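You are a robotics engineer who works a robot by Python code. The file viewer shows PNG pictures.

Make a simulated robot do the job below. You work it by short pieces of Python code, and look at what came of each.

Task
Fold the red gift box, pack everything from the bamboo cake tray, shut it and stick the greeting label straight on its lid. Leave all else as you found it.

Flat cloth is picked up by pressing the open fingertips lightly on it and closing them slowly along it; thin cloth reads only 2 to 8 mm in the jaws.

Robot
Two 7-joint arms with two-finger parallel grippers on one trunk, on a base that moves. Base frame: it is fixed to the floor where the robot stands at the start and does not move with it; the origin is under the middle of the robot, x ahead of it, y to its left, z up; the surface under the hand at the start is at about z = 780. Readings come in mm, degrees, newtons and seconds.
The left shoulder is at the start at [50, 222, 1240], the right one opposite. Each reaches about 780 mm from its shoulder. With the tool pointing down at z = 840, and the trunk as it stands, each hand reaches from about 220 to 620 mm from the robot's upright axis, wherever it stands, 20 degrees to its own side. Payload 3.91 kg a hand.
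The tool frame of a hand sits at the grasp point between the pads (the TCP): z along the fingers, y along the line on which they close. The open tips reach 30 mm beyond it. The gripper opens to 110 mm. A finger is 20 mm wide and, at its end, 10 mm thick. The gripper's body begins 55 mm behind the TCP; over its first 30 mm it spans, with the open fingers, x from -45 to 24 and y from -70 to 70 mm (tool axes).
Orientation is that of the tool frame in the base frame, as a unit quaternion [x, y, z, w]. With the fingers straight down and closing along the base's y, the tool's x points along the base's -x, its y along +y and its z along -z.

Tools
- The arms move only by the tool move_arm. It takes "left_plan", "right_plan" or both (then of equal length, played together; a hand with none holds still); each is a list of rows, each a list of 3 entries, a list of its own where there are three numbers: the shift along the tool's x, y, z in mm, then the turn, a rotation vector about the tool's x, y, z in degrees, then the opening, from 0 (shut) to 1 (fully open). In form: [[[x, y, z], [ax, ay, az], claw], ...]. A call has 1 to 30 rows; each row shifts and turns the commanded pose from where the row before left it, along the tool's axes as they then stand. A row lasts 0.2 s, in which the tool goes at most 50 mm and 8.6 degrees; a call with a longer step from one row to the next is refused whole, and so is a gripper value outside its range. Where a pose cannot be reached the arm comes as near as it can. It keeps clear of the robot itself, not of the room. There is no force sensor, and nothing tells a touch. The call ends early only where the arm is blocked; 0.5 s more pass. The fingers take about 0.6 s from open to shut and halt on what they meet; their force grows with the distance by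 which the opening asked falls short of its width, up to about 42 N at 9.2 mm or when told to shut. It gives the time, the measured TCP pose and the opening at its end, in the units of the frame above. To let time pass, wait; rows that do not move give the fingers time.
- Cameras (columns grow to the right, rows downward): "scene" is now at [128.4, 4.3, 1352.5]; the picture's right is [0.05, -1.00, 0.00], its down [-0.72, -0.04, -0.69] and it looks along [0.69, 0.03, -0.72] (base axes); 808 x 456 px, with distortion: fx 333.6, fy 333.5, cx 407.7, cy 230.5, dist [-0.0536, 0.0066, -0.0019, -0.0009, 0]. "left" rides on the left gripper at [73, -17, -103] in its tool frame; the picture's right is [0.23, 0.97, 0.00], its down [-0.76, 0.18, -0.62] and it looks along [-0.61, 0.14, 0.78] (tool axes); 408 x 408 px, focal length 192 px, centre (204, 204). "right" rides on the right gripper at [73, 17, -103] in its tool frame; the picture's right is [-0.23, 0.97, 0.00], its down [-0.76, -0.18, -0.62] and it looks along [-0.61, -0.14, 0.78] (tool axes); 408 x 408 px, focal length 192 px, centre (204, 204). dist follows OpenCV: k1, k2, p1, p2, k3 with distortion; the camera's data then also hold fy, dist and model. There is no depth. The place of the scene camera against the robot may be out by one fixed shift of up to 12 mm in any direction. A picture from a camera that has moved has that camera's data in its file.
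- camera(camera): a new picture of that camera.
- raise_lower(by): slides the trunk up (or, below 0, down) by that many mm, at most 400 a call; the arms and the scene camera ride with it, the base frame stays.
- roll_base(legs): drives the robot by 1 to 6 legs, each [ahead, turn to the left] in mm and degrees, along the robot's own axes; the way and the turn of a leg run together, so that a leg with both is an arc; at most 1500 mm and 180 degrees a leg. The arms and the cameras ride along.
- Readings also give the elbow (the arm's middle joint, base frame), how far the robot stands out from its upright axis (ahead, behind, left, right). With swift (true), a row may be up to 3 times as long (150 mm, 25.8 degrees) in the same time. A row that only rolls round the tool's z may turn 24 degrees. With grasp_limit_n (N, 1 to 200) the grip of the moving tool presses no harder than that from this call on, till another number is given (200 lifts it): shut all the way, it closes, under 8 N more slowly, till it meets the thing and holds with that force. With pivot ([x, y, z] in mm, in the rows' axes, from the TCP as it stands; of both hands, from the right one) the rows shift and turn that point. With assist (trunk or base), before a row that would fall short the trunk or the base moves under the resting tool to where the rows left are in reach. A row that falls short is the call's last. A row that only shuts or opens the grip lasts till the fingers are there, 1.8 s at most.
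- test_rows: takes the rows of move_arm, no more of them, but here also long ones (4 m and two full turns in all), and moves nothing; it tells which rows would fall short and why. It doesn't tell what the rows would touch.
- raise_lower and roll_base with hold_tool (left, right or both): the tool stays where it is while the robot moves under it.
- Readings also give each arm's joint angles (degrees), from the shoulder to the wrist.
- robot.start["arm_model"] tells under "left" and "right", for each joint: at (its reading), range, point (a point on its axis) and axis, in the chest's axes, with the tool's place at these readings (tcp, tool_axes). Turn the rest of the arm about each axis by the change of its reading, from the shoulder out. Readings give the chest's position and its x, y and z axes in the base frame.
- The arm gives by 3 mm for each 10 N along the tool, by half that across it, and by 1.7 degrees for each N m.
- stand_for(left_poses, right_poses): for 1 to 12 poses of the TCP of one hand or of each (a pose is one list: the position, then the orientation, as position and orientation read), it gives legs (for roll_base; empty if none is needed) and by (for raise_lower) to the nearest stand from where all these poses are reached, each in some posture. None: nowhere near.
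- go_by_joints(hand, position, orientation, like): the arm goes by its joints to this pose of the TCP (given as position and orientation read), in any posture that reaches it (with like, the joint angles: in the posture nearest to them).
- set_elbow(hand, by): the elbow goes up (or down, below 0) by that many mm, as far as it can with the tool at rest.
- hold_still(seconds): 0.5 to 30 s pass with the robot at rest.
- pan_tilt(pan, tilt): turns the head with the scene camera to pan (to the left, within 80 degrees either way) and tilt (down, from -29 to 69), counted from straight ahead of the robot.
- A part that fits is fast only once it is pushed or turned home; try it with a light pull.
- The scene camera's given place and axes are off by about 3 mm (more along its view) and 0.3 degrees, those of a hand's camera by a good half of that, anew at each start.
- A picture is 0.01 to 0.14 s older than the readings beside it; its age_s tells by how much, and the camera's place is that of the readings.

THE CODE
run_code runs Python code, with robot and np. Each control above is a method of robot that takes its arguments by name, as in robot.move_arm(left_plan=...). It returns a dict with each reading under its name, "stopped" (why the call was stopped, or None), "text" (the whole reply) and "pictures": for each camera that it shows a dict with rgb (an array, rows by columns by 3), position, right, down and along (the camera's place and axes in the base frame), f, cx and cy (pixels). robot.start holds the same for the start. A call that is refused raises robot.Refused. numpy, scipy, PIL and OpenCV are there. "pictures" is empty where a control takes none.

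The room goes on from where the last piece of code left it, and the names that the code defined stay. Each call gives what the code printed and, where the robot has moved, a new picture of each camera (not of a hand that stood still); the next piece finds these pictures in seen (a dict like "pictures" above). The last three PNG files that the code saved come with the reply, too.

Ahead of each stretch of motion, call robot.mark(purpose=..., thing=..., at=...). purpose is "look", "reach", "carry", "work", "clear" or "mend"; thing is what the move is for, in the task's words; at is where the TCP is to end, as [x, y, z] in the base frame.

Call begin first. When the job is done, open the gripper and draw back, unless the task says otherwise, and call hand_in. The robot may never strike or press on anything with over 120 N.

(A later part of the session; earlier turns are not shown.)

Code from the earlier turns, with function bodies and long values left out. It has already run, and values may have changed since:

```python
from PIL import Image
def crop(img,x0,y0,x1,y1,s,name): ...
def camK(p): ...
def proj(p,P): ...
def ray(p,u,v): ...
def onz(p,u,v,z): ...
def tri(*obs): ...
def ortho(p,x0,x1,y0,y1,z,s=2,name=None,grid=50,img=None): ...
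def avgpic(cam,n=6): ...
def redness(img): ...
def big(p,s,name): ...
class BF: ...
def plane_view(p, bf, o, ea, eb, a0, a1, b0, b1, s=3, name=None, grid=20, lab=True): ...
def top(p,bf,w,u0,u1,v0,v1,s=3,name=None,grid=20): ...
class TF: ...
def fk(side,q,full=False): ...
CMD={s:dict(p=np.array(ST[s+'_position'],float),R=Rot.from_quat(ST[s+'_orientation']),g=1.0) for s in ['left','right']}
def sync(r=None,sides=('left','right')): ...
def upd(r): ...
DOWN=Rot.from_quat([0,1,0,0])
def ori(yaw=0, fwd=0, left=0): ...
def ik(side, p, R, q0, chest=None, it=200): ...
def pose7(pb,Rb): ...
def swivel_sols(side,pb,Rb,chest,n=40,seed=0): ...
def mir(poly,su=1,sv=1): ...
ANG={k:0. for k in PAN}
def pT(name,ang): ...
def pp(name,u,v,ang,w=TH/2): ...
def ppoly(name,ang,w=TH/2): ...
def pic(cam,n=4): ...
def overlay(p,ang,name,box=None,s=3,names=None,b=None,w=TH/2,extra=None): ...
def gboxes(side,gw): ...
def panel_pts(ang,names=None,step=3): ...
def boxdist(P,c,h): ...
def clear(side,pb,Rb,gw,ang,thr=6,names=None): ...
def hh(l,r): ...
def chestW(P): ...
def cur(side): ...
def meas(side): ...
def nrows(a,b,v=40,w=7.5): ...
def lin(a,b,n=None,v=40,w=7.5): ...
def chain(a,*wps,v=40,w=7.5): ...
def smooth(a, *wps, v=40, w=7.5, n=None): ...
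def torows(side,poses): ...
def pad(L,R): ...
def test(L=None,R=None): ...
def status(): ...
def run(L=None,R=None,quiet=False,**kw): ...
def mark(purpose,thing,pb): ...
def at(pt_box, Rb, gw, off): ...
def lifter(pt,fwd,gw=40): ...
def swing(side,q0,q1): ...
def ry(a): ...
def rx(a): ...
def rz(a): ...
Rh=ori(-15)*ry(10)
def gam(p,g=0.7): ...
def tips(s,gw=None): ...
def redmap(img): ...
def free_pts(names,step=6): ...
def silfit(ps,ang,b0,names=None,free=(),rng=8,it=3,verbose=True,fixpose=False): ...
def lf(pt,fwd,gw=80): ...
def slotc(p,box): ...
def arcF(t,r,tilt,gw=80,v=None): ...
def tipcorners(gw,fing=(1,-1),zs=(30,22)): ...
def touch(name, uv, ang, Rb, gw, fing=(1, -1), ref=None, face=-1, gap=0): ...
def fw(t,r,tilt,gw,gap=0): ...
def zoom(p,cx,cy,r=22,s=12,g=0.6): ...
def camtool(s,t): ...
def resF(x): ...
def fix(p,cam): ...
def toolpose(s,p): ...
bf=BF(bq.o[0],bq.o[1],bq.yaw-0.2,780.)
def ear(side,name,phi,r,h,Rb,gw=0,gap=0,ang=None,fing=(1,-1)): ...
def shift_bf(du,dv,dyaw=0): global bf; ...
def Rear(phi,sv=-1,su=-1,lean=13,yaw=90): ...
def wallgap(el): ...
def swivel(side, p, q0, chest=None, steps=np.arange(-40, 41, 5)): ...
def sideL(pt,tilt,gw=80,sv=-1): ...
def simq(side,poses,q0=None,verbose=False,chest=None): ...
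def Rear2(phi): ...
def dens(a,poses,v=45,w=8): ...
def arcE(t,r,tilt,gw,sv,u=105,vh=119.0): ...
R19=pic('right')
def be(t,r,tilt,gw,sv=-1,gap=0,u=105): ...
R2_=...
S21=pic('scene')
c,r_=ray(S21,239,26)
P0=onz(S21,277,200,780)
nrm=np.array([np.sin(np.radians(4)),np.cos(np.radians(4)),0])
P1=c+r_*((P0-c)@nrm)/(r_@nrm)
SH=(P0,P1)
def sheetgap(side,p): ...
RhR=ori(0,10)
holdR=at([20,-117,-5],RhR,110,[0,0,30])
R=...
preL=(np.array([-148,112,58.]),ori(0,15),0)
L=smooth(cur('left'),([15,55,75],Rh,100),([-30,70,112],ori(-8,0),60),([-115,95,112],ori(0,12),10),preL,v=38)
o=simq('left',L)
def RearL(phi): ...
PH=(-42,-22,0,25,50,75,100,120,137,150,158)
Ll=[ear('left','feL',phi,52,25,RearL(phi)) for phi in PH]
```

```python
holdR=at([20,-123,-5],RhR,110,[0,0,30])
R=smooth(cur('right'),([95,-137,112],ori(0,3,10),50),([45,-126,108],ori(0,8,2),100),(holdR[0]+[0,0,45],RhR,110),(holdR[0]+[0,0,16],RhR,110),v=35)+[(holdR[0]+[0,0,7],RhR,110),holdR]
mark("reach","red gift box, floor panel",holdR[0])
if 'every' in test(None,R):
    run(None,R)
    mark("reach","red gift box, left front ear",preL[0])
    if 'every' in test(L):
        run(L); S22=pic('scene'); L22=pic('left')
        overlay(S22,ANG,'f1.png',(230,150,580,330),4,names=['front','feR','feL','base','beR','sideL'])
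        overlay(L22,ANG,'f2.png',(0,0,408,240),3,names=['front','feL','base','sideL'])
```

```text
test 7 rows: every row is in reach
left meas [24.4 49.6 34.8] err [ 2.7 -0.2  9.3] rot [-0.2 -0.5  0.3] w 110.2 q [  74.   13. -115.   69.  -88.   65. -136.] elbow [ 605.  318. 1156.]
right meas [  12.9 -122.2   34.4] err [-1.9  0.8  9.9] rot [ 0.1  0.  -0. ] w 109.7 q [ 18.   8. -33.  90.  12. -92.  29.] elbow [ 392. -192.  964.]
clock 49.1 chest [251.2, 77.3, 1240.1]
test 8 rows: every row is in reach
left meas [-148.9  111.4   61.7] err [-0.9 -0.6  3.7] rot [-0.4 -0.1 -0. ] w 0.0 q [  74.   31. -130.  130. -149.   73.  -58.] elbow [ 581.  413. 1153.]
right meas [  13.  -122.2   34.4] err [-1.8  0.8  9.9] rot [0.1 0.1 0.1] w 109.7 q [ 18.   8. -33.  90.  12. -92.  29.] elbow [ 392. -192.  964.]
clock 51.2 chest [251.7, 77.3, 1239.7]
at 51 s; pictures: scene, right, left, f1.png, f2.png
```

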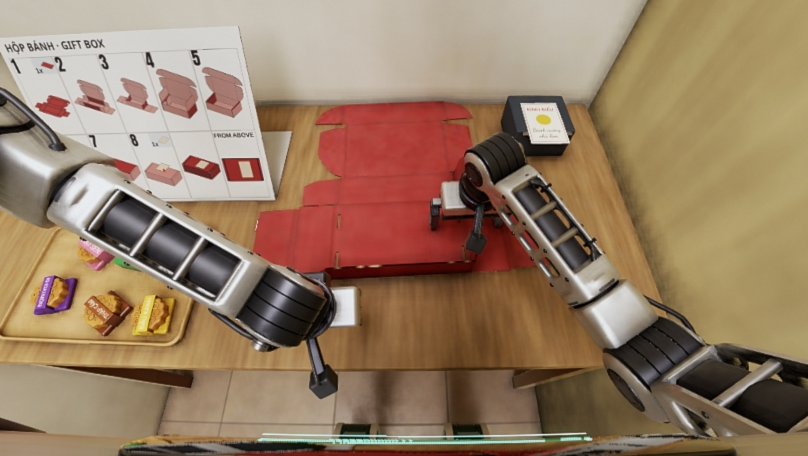

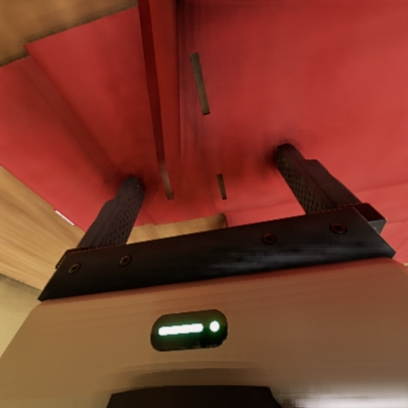

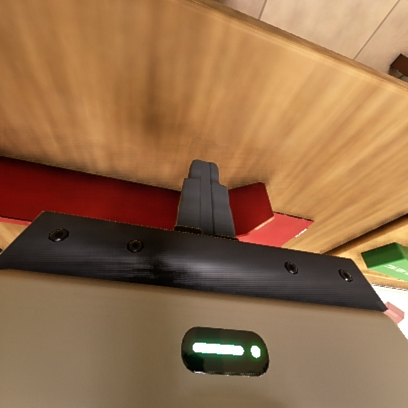

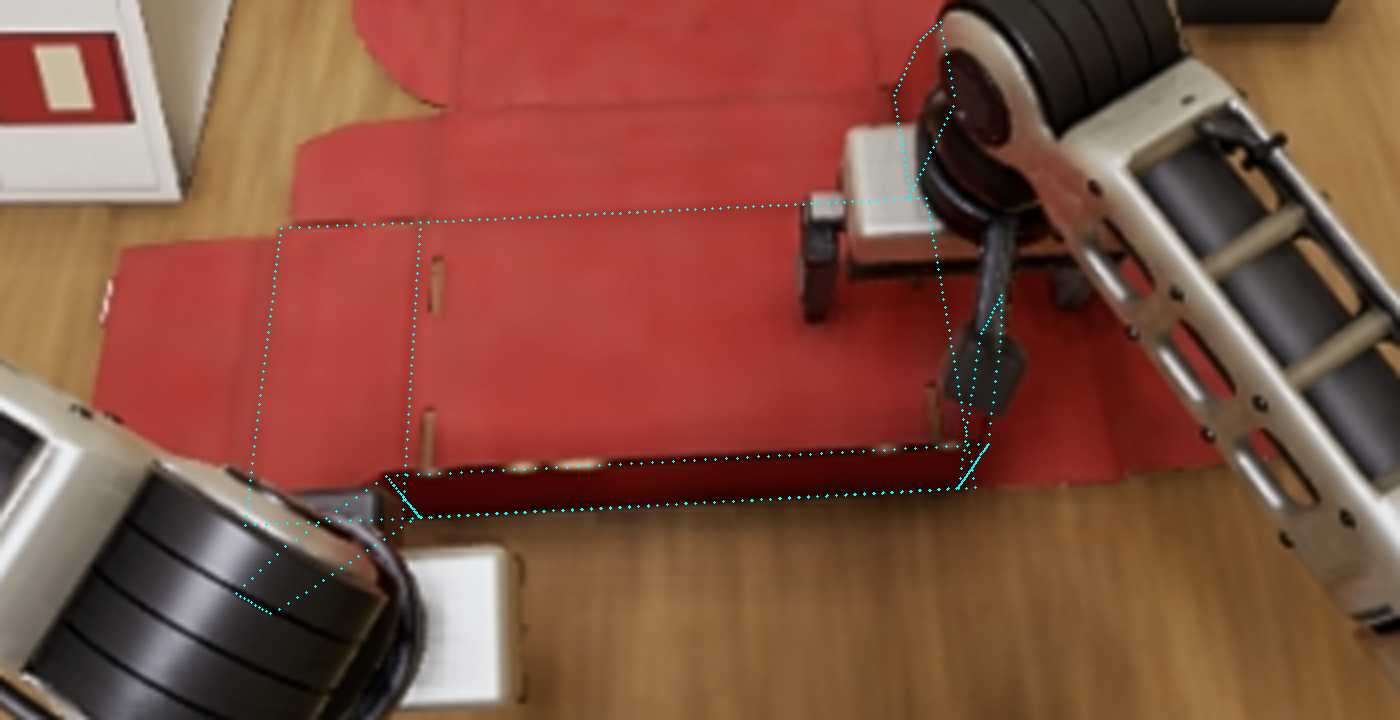

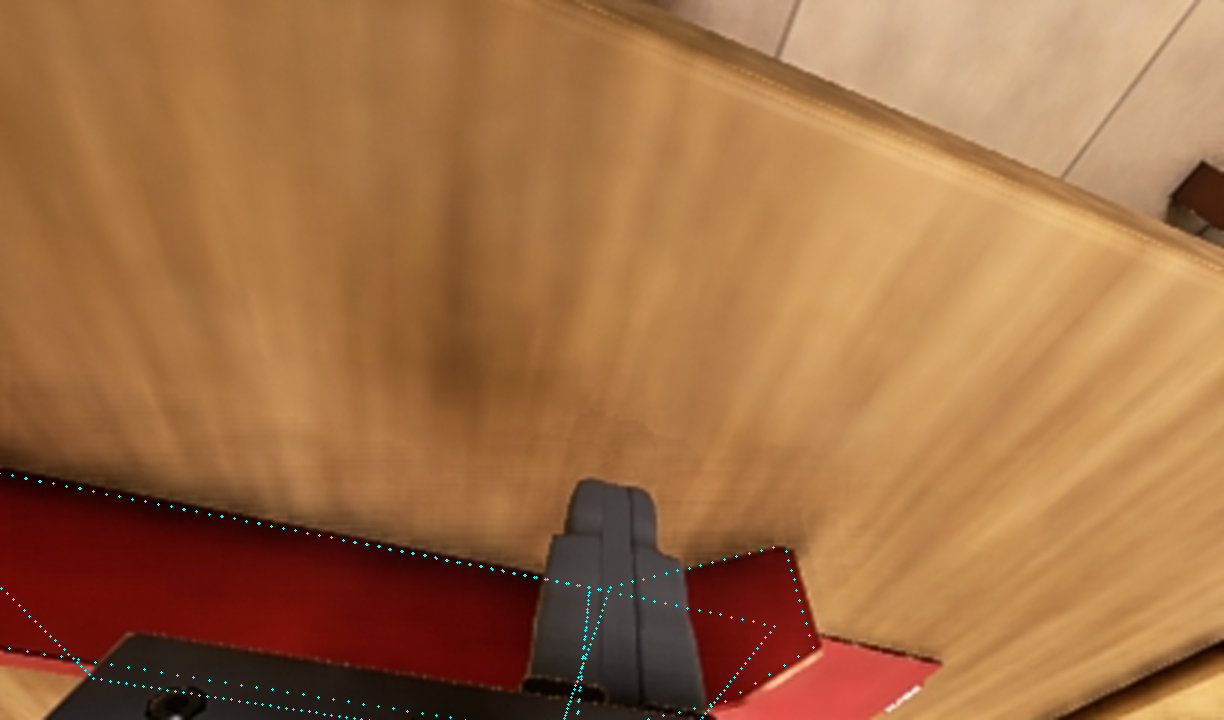

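```python
CMD['left']['p']=CMD['left']['p']+bf.R.apply([-0.5,-0.3,3.0]); CMD['right']['p']=CMD['right']['p']+[0,0,1.3]
L=dens(cur('left'),Ll)
mark("work","red gift box, left front ear",L[-1][0])
if 'every' in test(L):
    run(L)
    hovL=sideL([106,197,14],3.5,80,1)
    L=dens(cur('left'),[ear('left','feL',phi,52,h,RearL(phi)) for phi,h in ((130,25),(102,27),(72,30))]); L+=smooth(L[-1],([15,165,62],ori(0,3,0),15),([72,163,55],ori(0,0,-3),70),hovL,v=35)
    simq('left',L); print([(sheetgap('left',p),clear('left',*p,dict(ANG,feL=82),thr=3)) for p in L[3:]])
    mark("reach","red gift box, left back ear",hovL[0])
    if 'every' in test(L): run(L)
L23=pic('left'); S23=pic('scene')
overlay(S23,dict(ANG,feL=80),'g1.png',(230,150,580,330),4,names=['front','feR','feL'])
top(L23,bf,2.5,-10,160,80,230,6,'g2.png',grid=10); print(toolpose('left',L23)[0].round(1))
```

```text
test 11 rows: every row is in reach
left meas [-41.7  81.7  52.3] err [ 1.6  0.8 -1.6] rot [-0.1 -0.   0.1] w 0.0 q [  76.   30. -116.   94.  -89.   56. -115.] elbow [ 588.  404. 1169.]
right meas [  13.  -122.2   34.4] err [-1.8  0.8  8.6] rot [0.1 0.1 0.1] w 109.7 q [ 18.   8. -33.  90.  12. -92.  29.] elbow [ 388. -190.  964.]
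clock 54.5 chest [252.2, 76.7, 1239.7]
left wallgap  maxerr 0.0 qmin [  77.   28. -122.   67. -117.   49. -137.] qmax [  83.   45. -115.  111.  -86.   55.  -99.] end [  77.   28. -115.   67.  -86.   55. -137.]
[(119, []), (94, []), (63, []), (33, []), (16, [])]
test 8 rows: every row is in reach
left meas [105.9 159.5  46.2] err [-0.1  0.5 -0.2] rot [-0.3  0.3  0.1] w 79.4 q [  76.   27. -113.   66.  -86.   56. -138.] elbow [ 595.  393. 1168.]
right meas [  13.  -122.2   34.4] err [-1.8  0.8  8.6] rot [0.1 0.1 0.1] w 109.7 q [ 18.   8. -33.  90.  12. -92.  29.] elbow [ 388. -190.  964.]
clock 56.6 chest [252.1, 76.8, 1240.2]
[105.9 157.8  45.5]
at 57 s; pictures: scene, left, g1.png, g2.png
```

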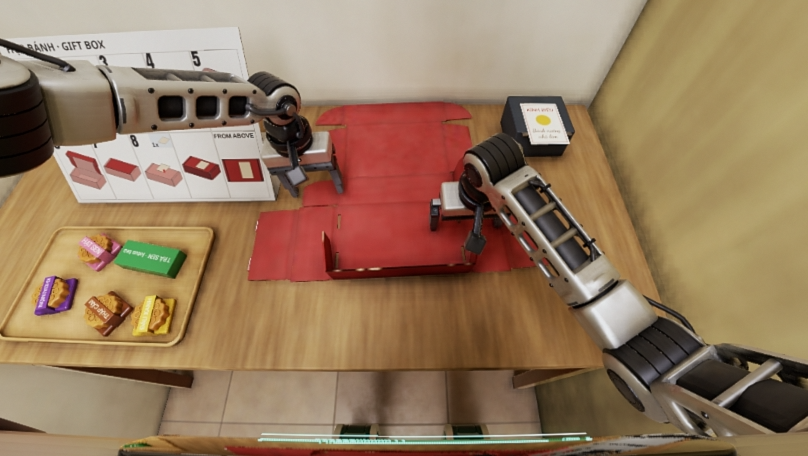

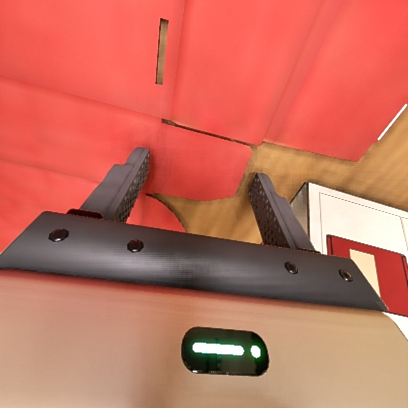

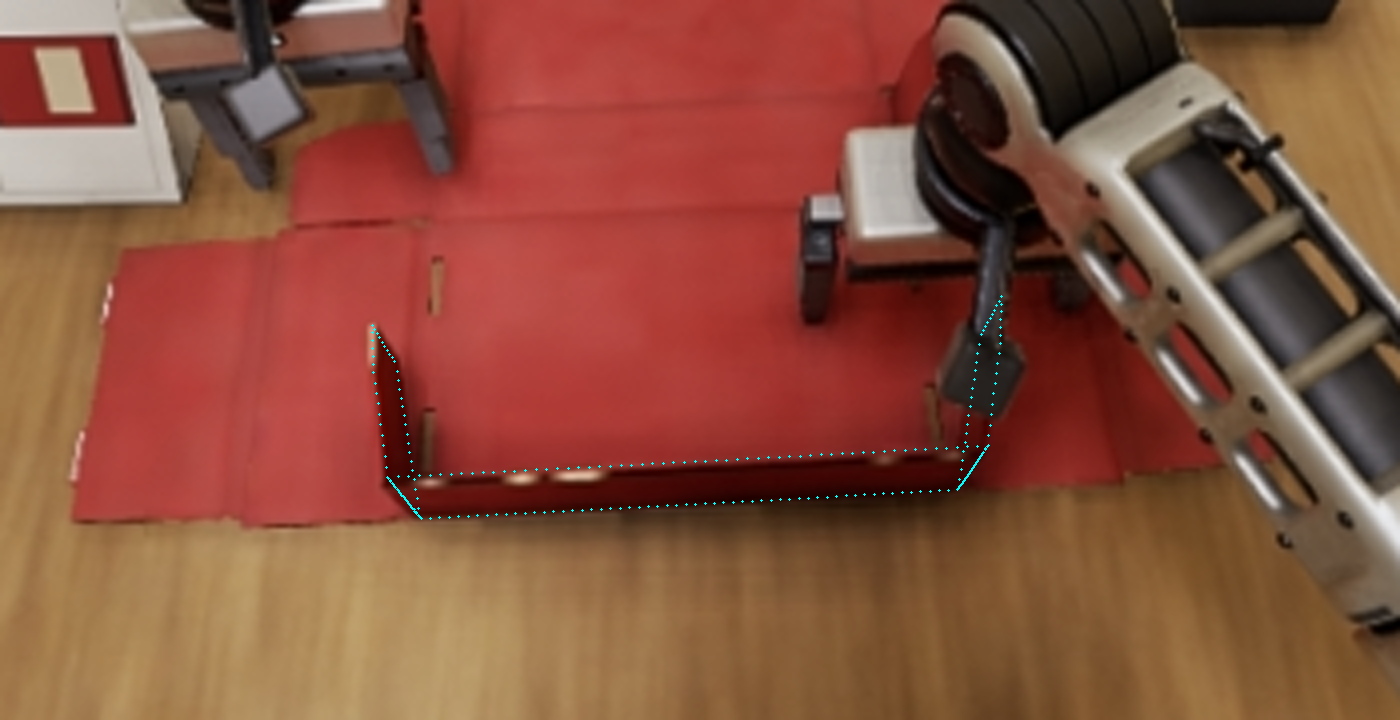

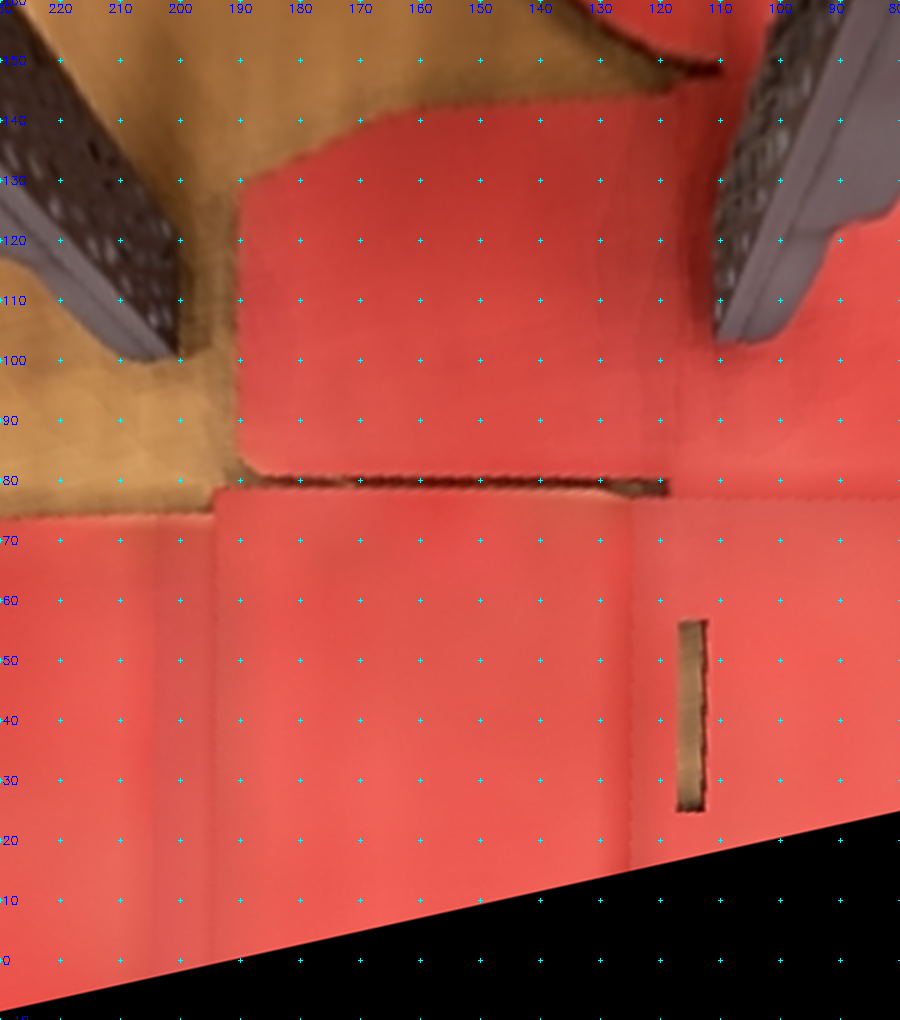

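```python
ANG.update(front=80,feL=80)
def sl(pt,t,gw=80): return sideL(pt,t,gw,1)
L1=[sl([106,195,4],3.5),sl([106,194,0.4],3.5),sl([106,190,0.4],3.5),sl([106,186.3,0.4],3.5),sl([106,185.6,3],3.5),sl([106,185,8.5],3.5),arcE(15,66.3,5,80,1,106,119)]
L2_=[arcE(t,r,tl,80,1,106,118.5) for t,r,tl in [(25,66.3,7),(37,66.3,10),(50,66.3,14),(62,66,18),(72,65,22)]]
L3_=[be(t,r,tl,g,1,u=106) for t,r,tl,g in [(85,62,25,62),(100,61,29,45),(116,60,33,30),(132,59,36,26),(146,58,37,26),(158,58,37,26),(168,58,37,26)]]
print([sheetgap('left',p) for p in L1+L2_+L3_]); simq('left',L1+L2_+L3_)
mark("work","red gift box, left back ear",L3_[-1][0])
if 'every' in test(L1+L2_+L3_):
    run(L1); L24=pic('left',1)
    overlay(L24,dict(ANG,beL=14),'h1.png',(90,60,360,240),4,names=['beL'])
```

```text
[17, 18, 21, 25, 25, 27, 28, 30, 34, 40, 44, 47, 45, 42, 39, 43, 52, 56, 55]
left wallgap  maxerr 0.0 qmin [  63.   25. -114.   61.  -87.   45. -163.] qmax [  79.   35.  -95.   74.  -64.   55. -136.] end [  63.   28.  -95.   61.  -64.   45. -163.]
test 19 rows: every row is in reach
left meas [108.5 149.6  51.5] err [ 2.5  3.8 -0. ] rot [0.9 0.3 0.3] w 80.6 q [  76.   27. -113.   66.  -86.   56. -137.] elbow [ 598.  391. 1167.]
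right meas [  13.3 -122.4   34.4] err [-1.4  0.6  8.6] rot [-0.1 -0.1 -0.3] w 109.7 q [ 18.   8. -33.  90.  12. -92.  29.] elbow [ 388. -190.  964.]
clock 58.3 chest [252.1, 77.2, 1240.2]
at 58 s; pictures: scene, left, h1.png
```

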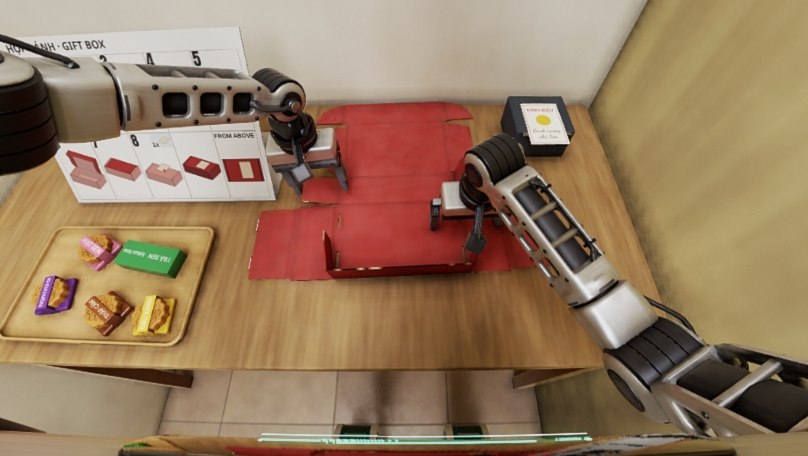

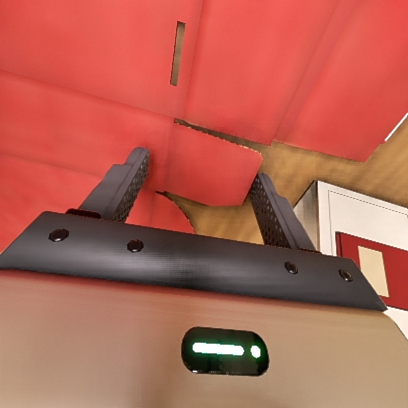

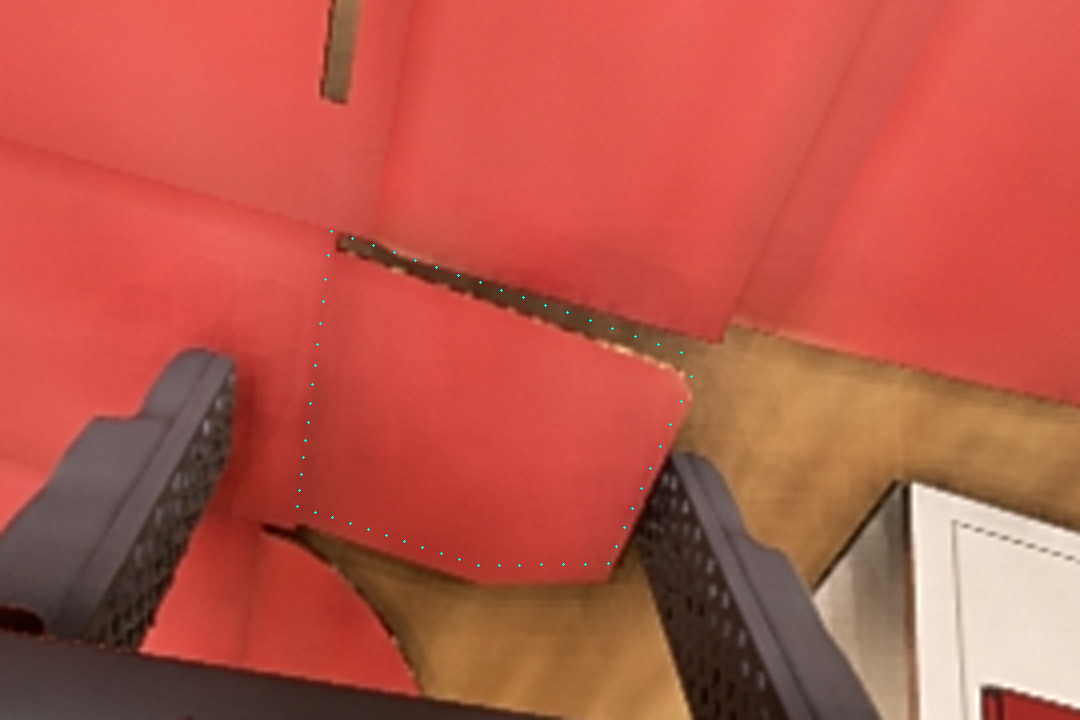

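```python
shift_bf(0.8,0.6)
L2_=[arcE(t,r,tl,80,1,106,118) for t,r,tl in [(25,66.3,7),(37,66.3,10),(50,66.3,14),(62,66,18),(72,65,22)]]
run(L2_+L3_)
PA,PB=46.,55.
def pivot(th,tilt,gw=0,v=117.0):
    P=pp('beL',77+PA,116.5+PB,dict(back=th,beL=90)); P[1]=v
    return at(P,ori(0,tilt),gw,[0,0,15])
g0=pivot(0,0,36,120)
L=[be(142,59,33,28,1,u=106),be(118,59,26,32,1,u=107),be(98,58,18,36,1,u=110)]; L+=chain(L[-1],(g0[0]+[-4,2,10],ori(0,0,-8),36),g0)
for p in L: print(p[0].round(),clear('left',*p,dict(ANG,beL=84),thr=3))
mark("reach","red gift box, left back ear",g0[0])
if 'every' in test(L): run(L)
L25=pic('left'); overlay(L25,dict(ANG,beL=84),'i1.png',(90,40,360,240),4,names=['beL'])
LL=[pivot(th,th*30/85) for th in (0,4,10,18,28,38,48,58,68,77,84)]
simq('left',LL)
for th,p in zip((0,4,10,18,28,38,48,58,68,77,84),LL): print(th,p[0].round(),[c for c in clear('left',*p,dict(ANG,back=th,beL=90),thr=8) if c[0]!='beL'],[c for c in clear('right',*meas('right'),dict(ANG,back=th,beL=90),thr=12) if c[0] not in('base','table','sideR','spineR')])
```

```text
left meas [106.1  59.4  50.7] err [ 0.1 -0.8 -1.5] rot [ 0.2  0.2 -0.1] w 26.2 q [  62.   27.  -93.   59.  -65.   46. -163.] elbow [ 571.  393. 1111.]
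right meas [  12.6 -123.3   34.4] err [-1.3  0.3  8.6] rot [ 0.   0.  -0.3] w 109.7 q [ 18.   8. -33.  90.  12. -92.  30.] elbow [ 388. -190.  964.]
clock 61.1 chest [252.2, 76.6, 1240.2]
[106.  73.  74.] []
[107.  89.  88.] []
[110. 102.  92.] [('beL', 'f+1', -2.2)]
[114. 112.  87.] [('beL', 'f+1', -0.3)]
[119. 122.  81.] []
[121. 121.  76.] []
[123. 120.  71.] []
test 7 rows: every row is in reach
left meas [123.3 120.8  69.2] err [ 0.3  0.8 -2. ] rot [ 0.  -0.1  0.1] w 35.9 q [  79.   19. -115.   61.  -85.   60. -134.] elbow [ 607.  354. 1177.]
right meas [  12.8 -123.3   34.3] err [-1.1  0.3  8.5] rot [ 0.   0.  -0.3] w 109.7 q [ 18.   8. -33.  90.  12. -92.  29.] elbow [ 393. -193.  967.]
clock 63.1 chest [252.0, 77.1, 1240.6]
left wallgap  maxerr 0.0 qmin [  80.   19. -128.   61. -149.   51. -134.] qmax [  88.   31. -115.  109.  -85.   61.  -68.] end [  81.   31. -128.  109. -149.   60.  -68.]
0 [123. 117.  71.] [] []
4 [119. 117.  74.] [] []
10 [112. 117.  78.] [] []
18 [102. 117.  83.] [] []
28 [ 89. 117.  86.] [] []
38 [ 76. 117.  88.] [] []
48 [ 63. 117.  87.] [] []
58 [ 49. 117.  83.] [] []
68 [ 37. 117.  78.] [] []
77 [ 27. 117.  72.] [] []
84 [ 20. 117.  66.] [] []
at 63 s; pictures: scene, left, i1.png
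```

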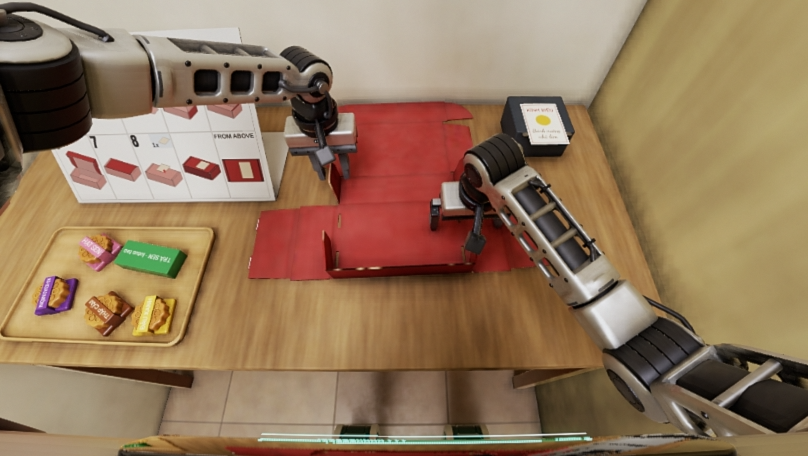

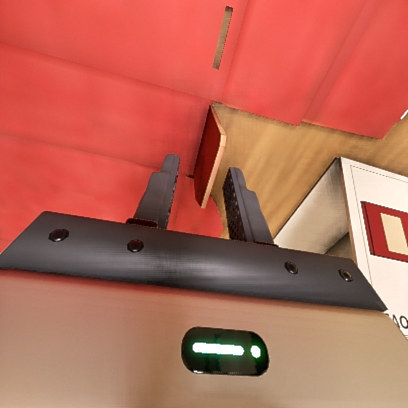

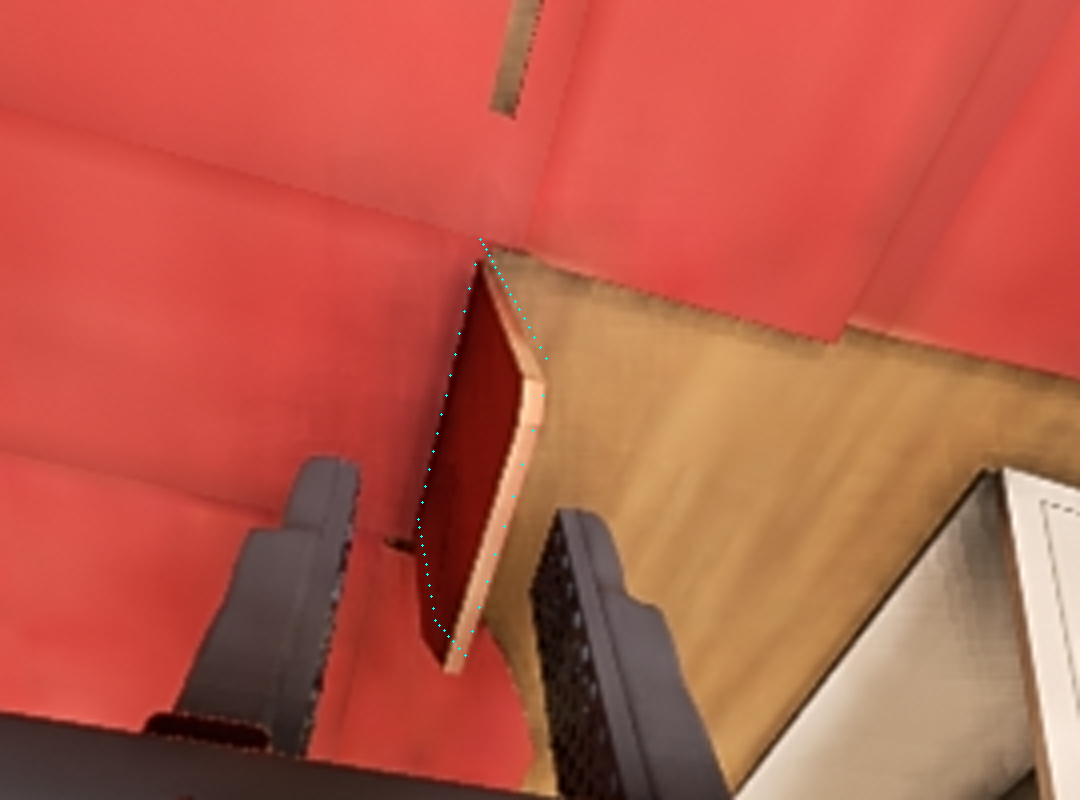

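```python
def pv(th,tilt,gw=0):
    p=pivot(th,tilt,gw); return (p[0]+[2,0,1],p[1],gw)
mark("work","red gift box, back wall",pv(84,30)[0])
run([pv(0,0,10),pv(0,0,0),pv(0,0,0)],grasp_limit_n=15)
run([pv(th,th*30/85) for th in (3,8,15,24,34,45)])
L26=pic('left'); S26=pic('scene')
overlay(L26,dict(ANG,beL=90,back=45),'j1.png',(60,20,360,240),4,names=['beL','back','base'])
overlay(S26,dict(ANG,beL=90,back=45),'j2.png',(230,40,580,300),4,names=['beR','back','lid','tuck','base'])
```

```text
left meas [125.1 117.5  70.8] err [ 0.1  0.5 -1.5] rot [ 0.1 -0.2 -0.2] w 2.4 q [  79.   18. -115.   60.  -85.   61. -134.] elbow [ 611.  349. 1179.]
right meas [  12.8 -123.3   34.3] err [-1.1  0.3  8.5] rot [ 0.   0.  -0.3] w 109.7 q [ 18.   8. -33.  90.  12. -92.  29.] elbow [ 393. -193.  967.]
clock 65.4 chest [252.0, 77.0, 1240.6]
left meas [ 74.7 121.8  85.5] err [ 6.2  4.8 -2.6] rot [ 0.7 -0.9  1.2] w 2.7 q [  88.   28. -126.   93. -116.   51.  -95.] elbow [ 600.  397. 1218.]
right meas [  12.6 -121.3   32.9] err [-1.4  2.3  7.1] rot [0.2 0.4 1.9] w 109.7 q [ 18.   9. -33.  90.  13. -92.  28.] elbow [ 390. -191.  967.]
clock 67.1 chest [252.8, 79.1, 1240.8]
at 67 s; pictures: scene, left, j1.png, j2.png
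```

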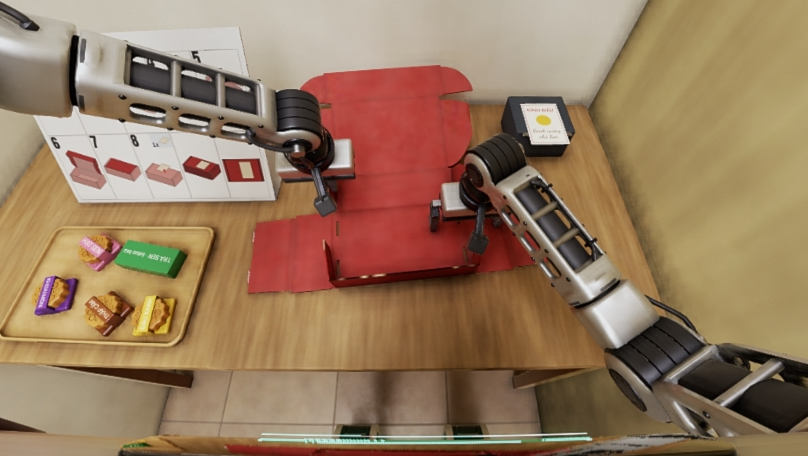

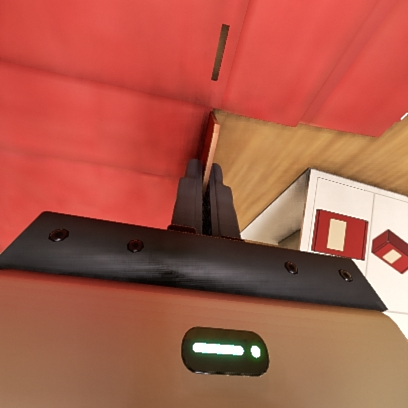

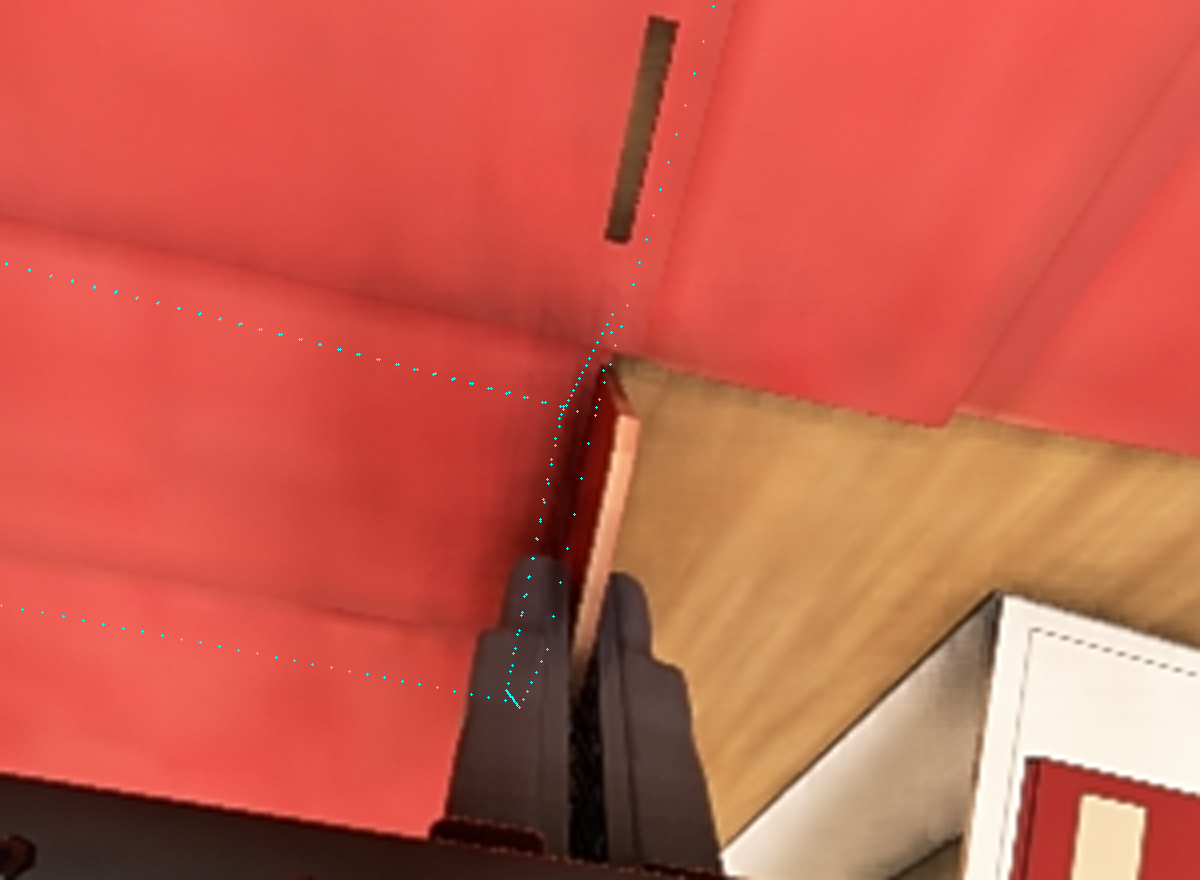

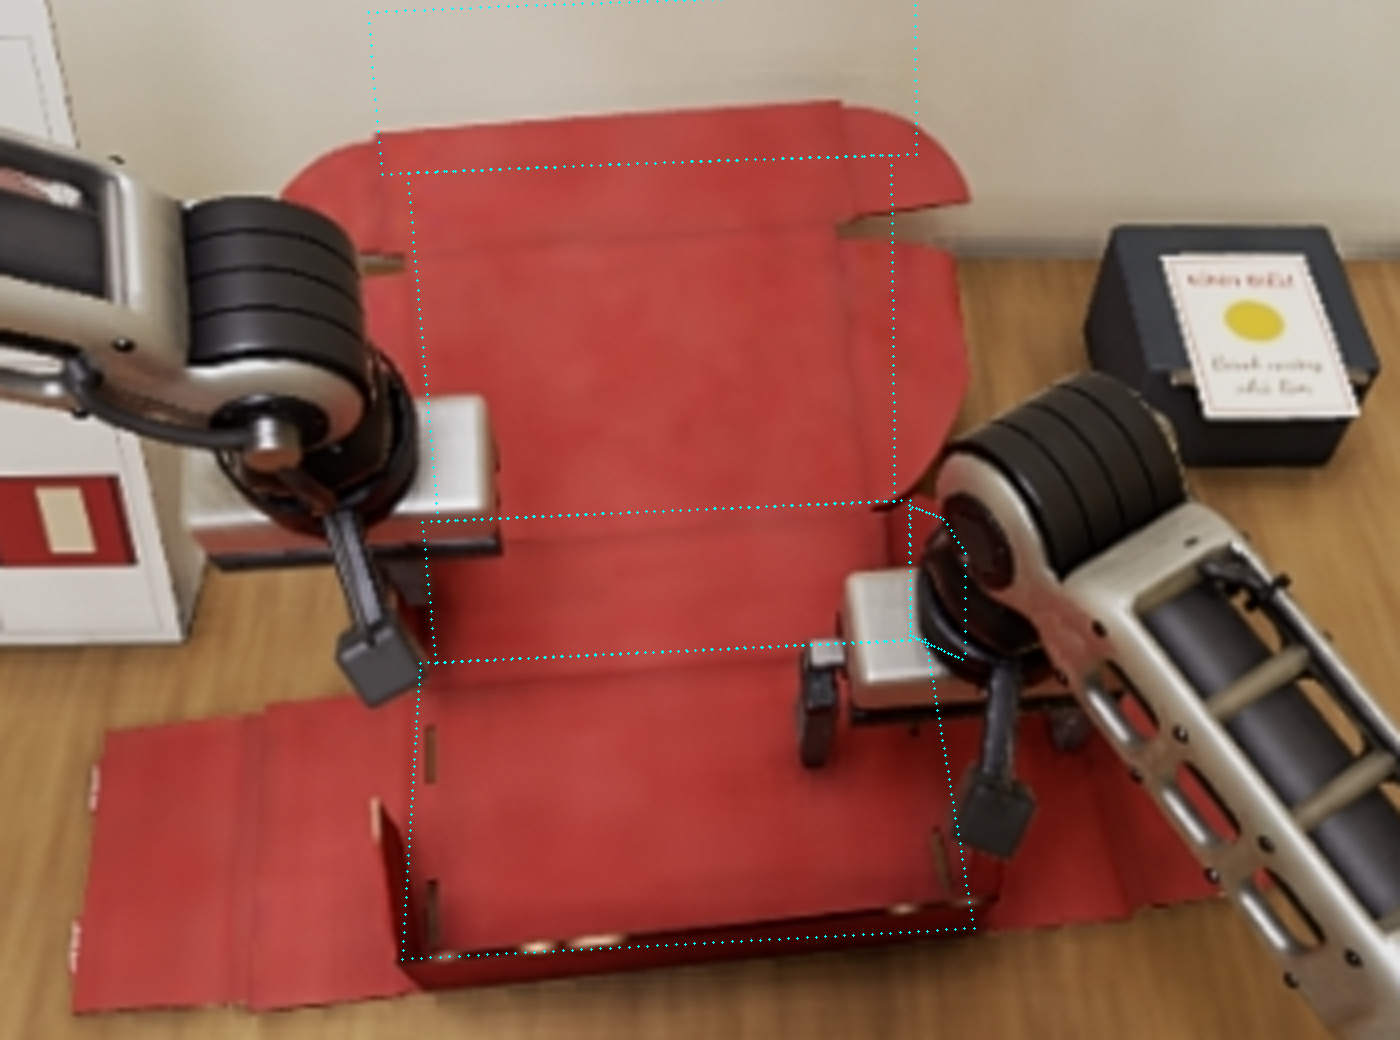

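```python
bq=BF(*bf.W([-8,0,0])[:2],bf.yaw+3.5,780.)
bq,a=silfit([S26],dict(ANG,back=22,beL=90),bq,names=['sideL','innerL','tuck','teR','teL','dustR','innerR'],free=('back','lid'),rng=14,it=5); print(a)
A=dict(ANG,beL=90,**a)
overlay(S26,A,'k1.png',(230,40,580,300),4,b=bq)
overlay(L26,dict(A,back=a['back']),'k2.png',(60,0,360,240),4,names=['beL','back','base','sideL'],b=bq)
R26=pic('right'); overlay(R26,A,'k3.png',(0,0,408,240),3,names=['beR','back','base','sideR','feR'],b=bq)
```

```text
fit [656.62  64.98   2.21  18.81   6.1 ] n [176] mad 0.43
{'back': np.float64(18.810230988264525), 'lid': np.float64(6.100213880543624)}
at 67 s; pictures: k1.png, k2.png, k3.png
```

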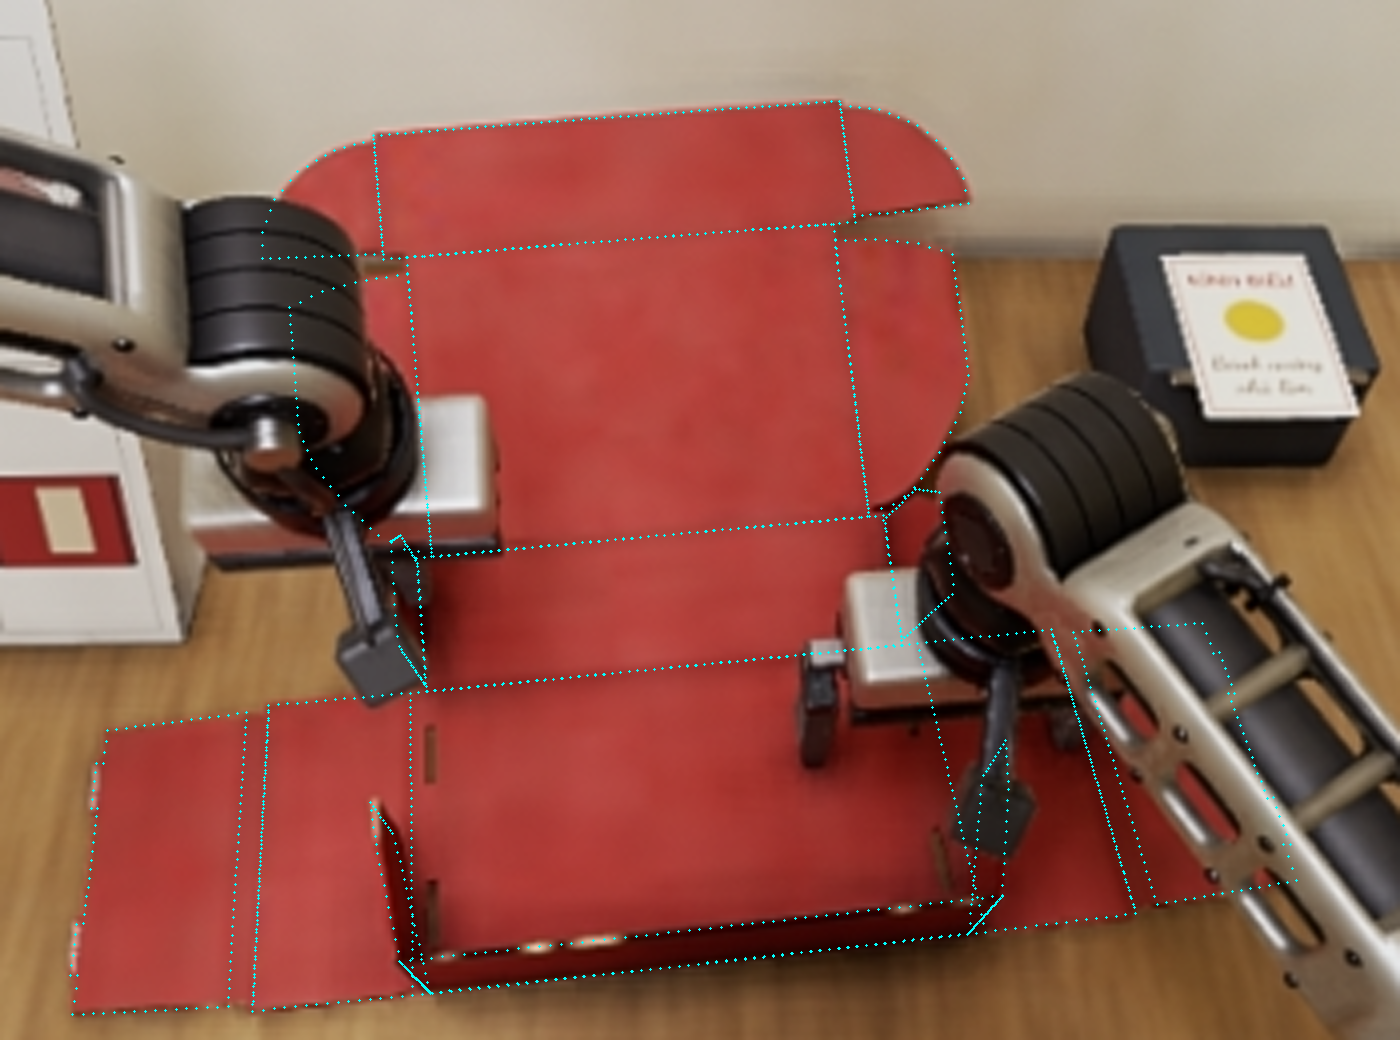

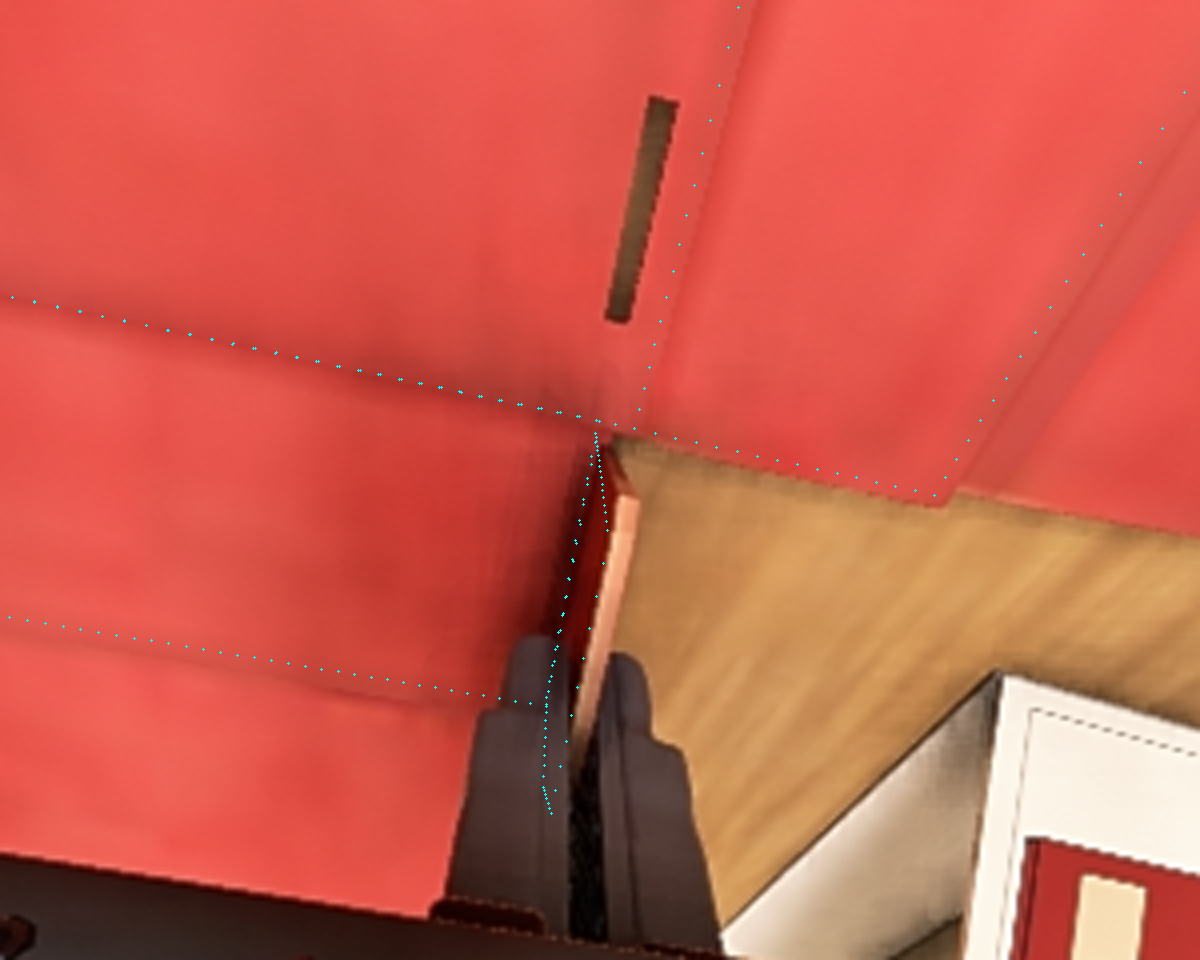

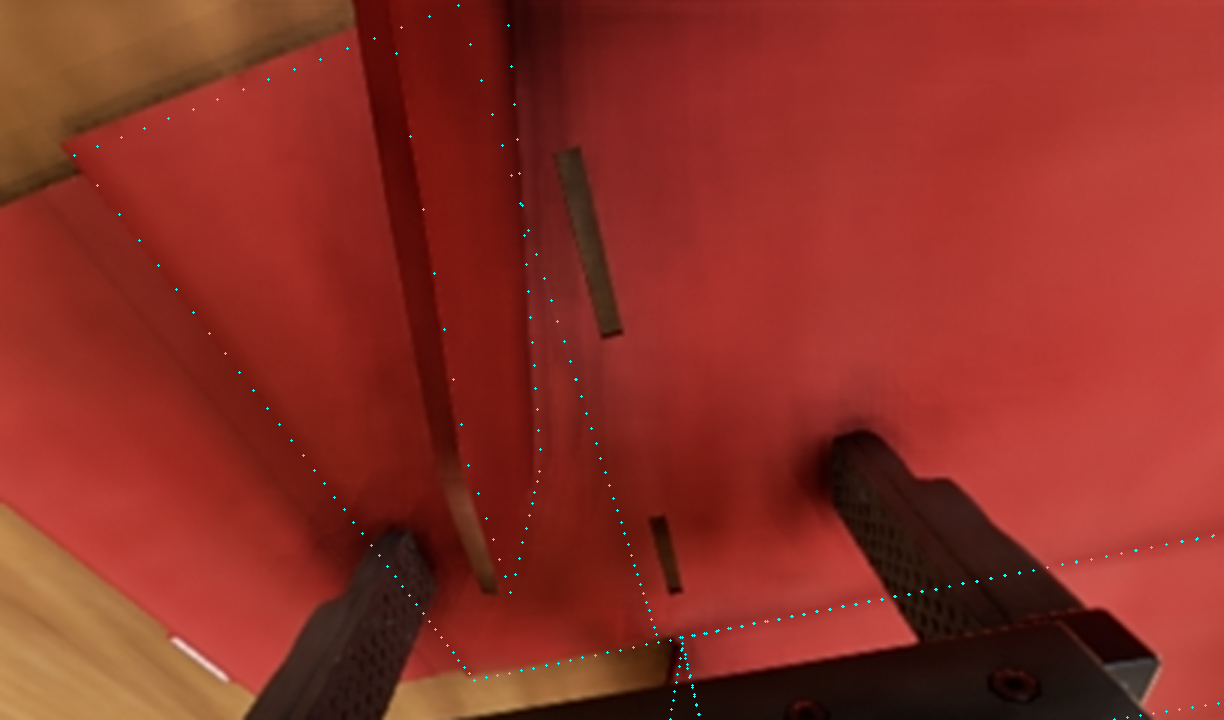

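```python
def ontool(p,s,u,v,y=0):
    tp,tR=toolpose(s,p); c,r=ray(p,u,v); c=tR.inv().apply(bf.B(c)-tp); r=tR.inv().apply(bf.R.inv().apply(r)); return c+r*(y-c[1])/r[1]
bf=BF(*bq.W([1.2,1.5,0])[:2],bq.yaw-0.2,780.)
print(toolpose('left',L26)[0].round(1),meas('left')[0].round(1),cur('left')[0].round(1),np.degrees((toolpose('left',L26)[1]*DOWN.inv()).as_rotvec()).round(1))
print(meas('right')[0].round(1),cur('right')[0].round(1))
ims=[overlay(L26,dict(ANG,beL=90,back=t),None,(170,90,250,200),7,names=['beL']) for t in (15,21,27)]
Image.fromarray(np.hstack(ims)).save('l1.png')
top(L26,bf,2.5,-10,160,60,230,6,'l2.png',grid=10)
```

```text
[ 91.1 116.5  84.6] [ 89.8 115.8  85.5] [ 83.3 111.3  88.1] [  0.5 -17.1  -2.2]
[  14.1 -123.4   32.9] [  15.4 -125.8   25.8]
at 67 s; pictures: l1.png, l2.png
```

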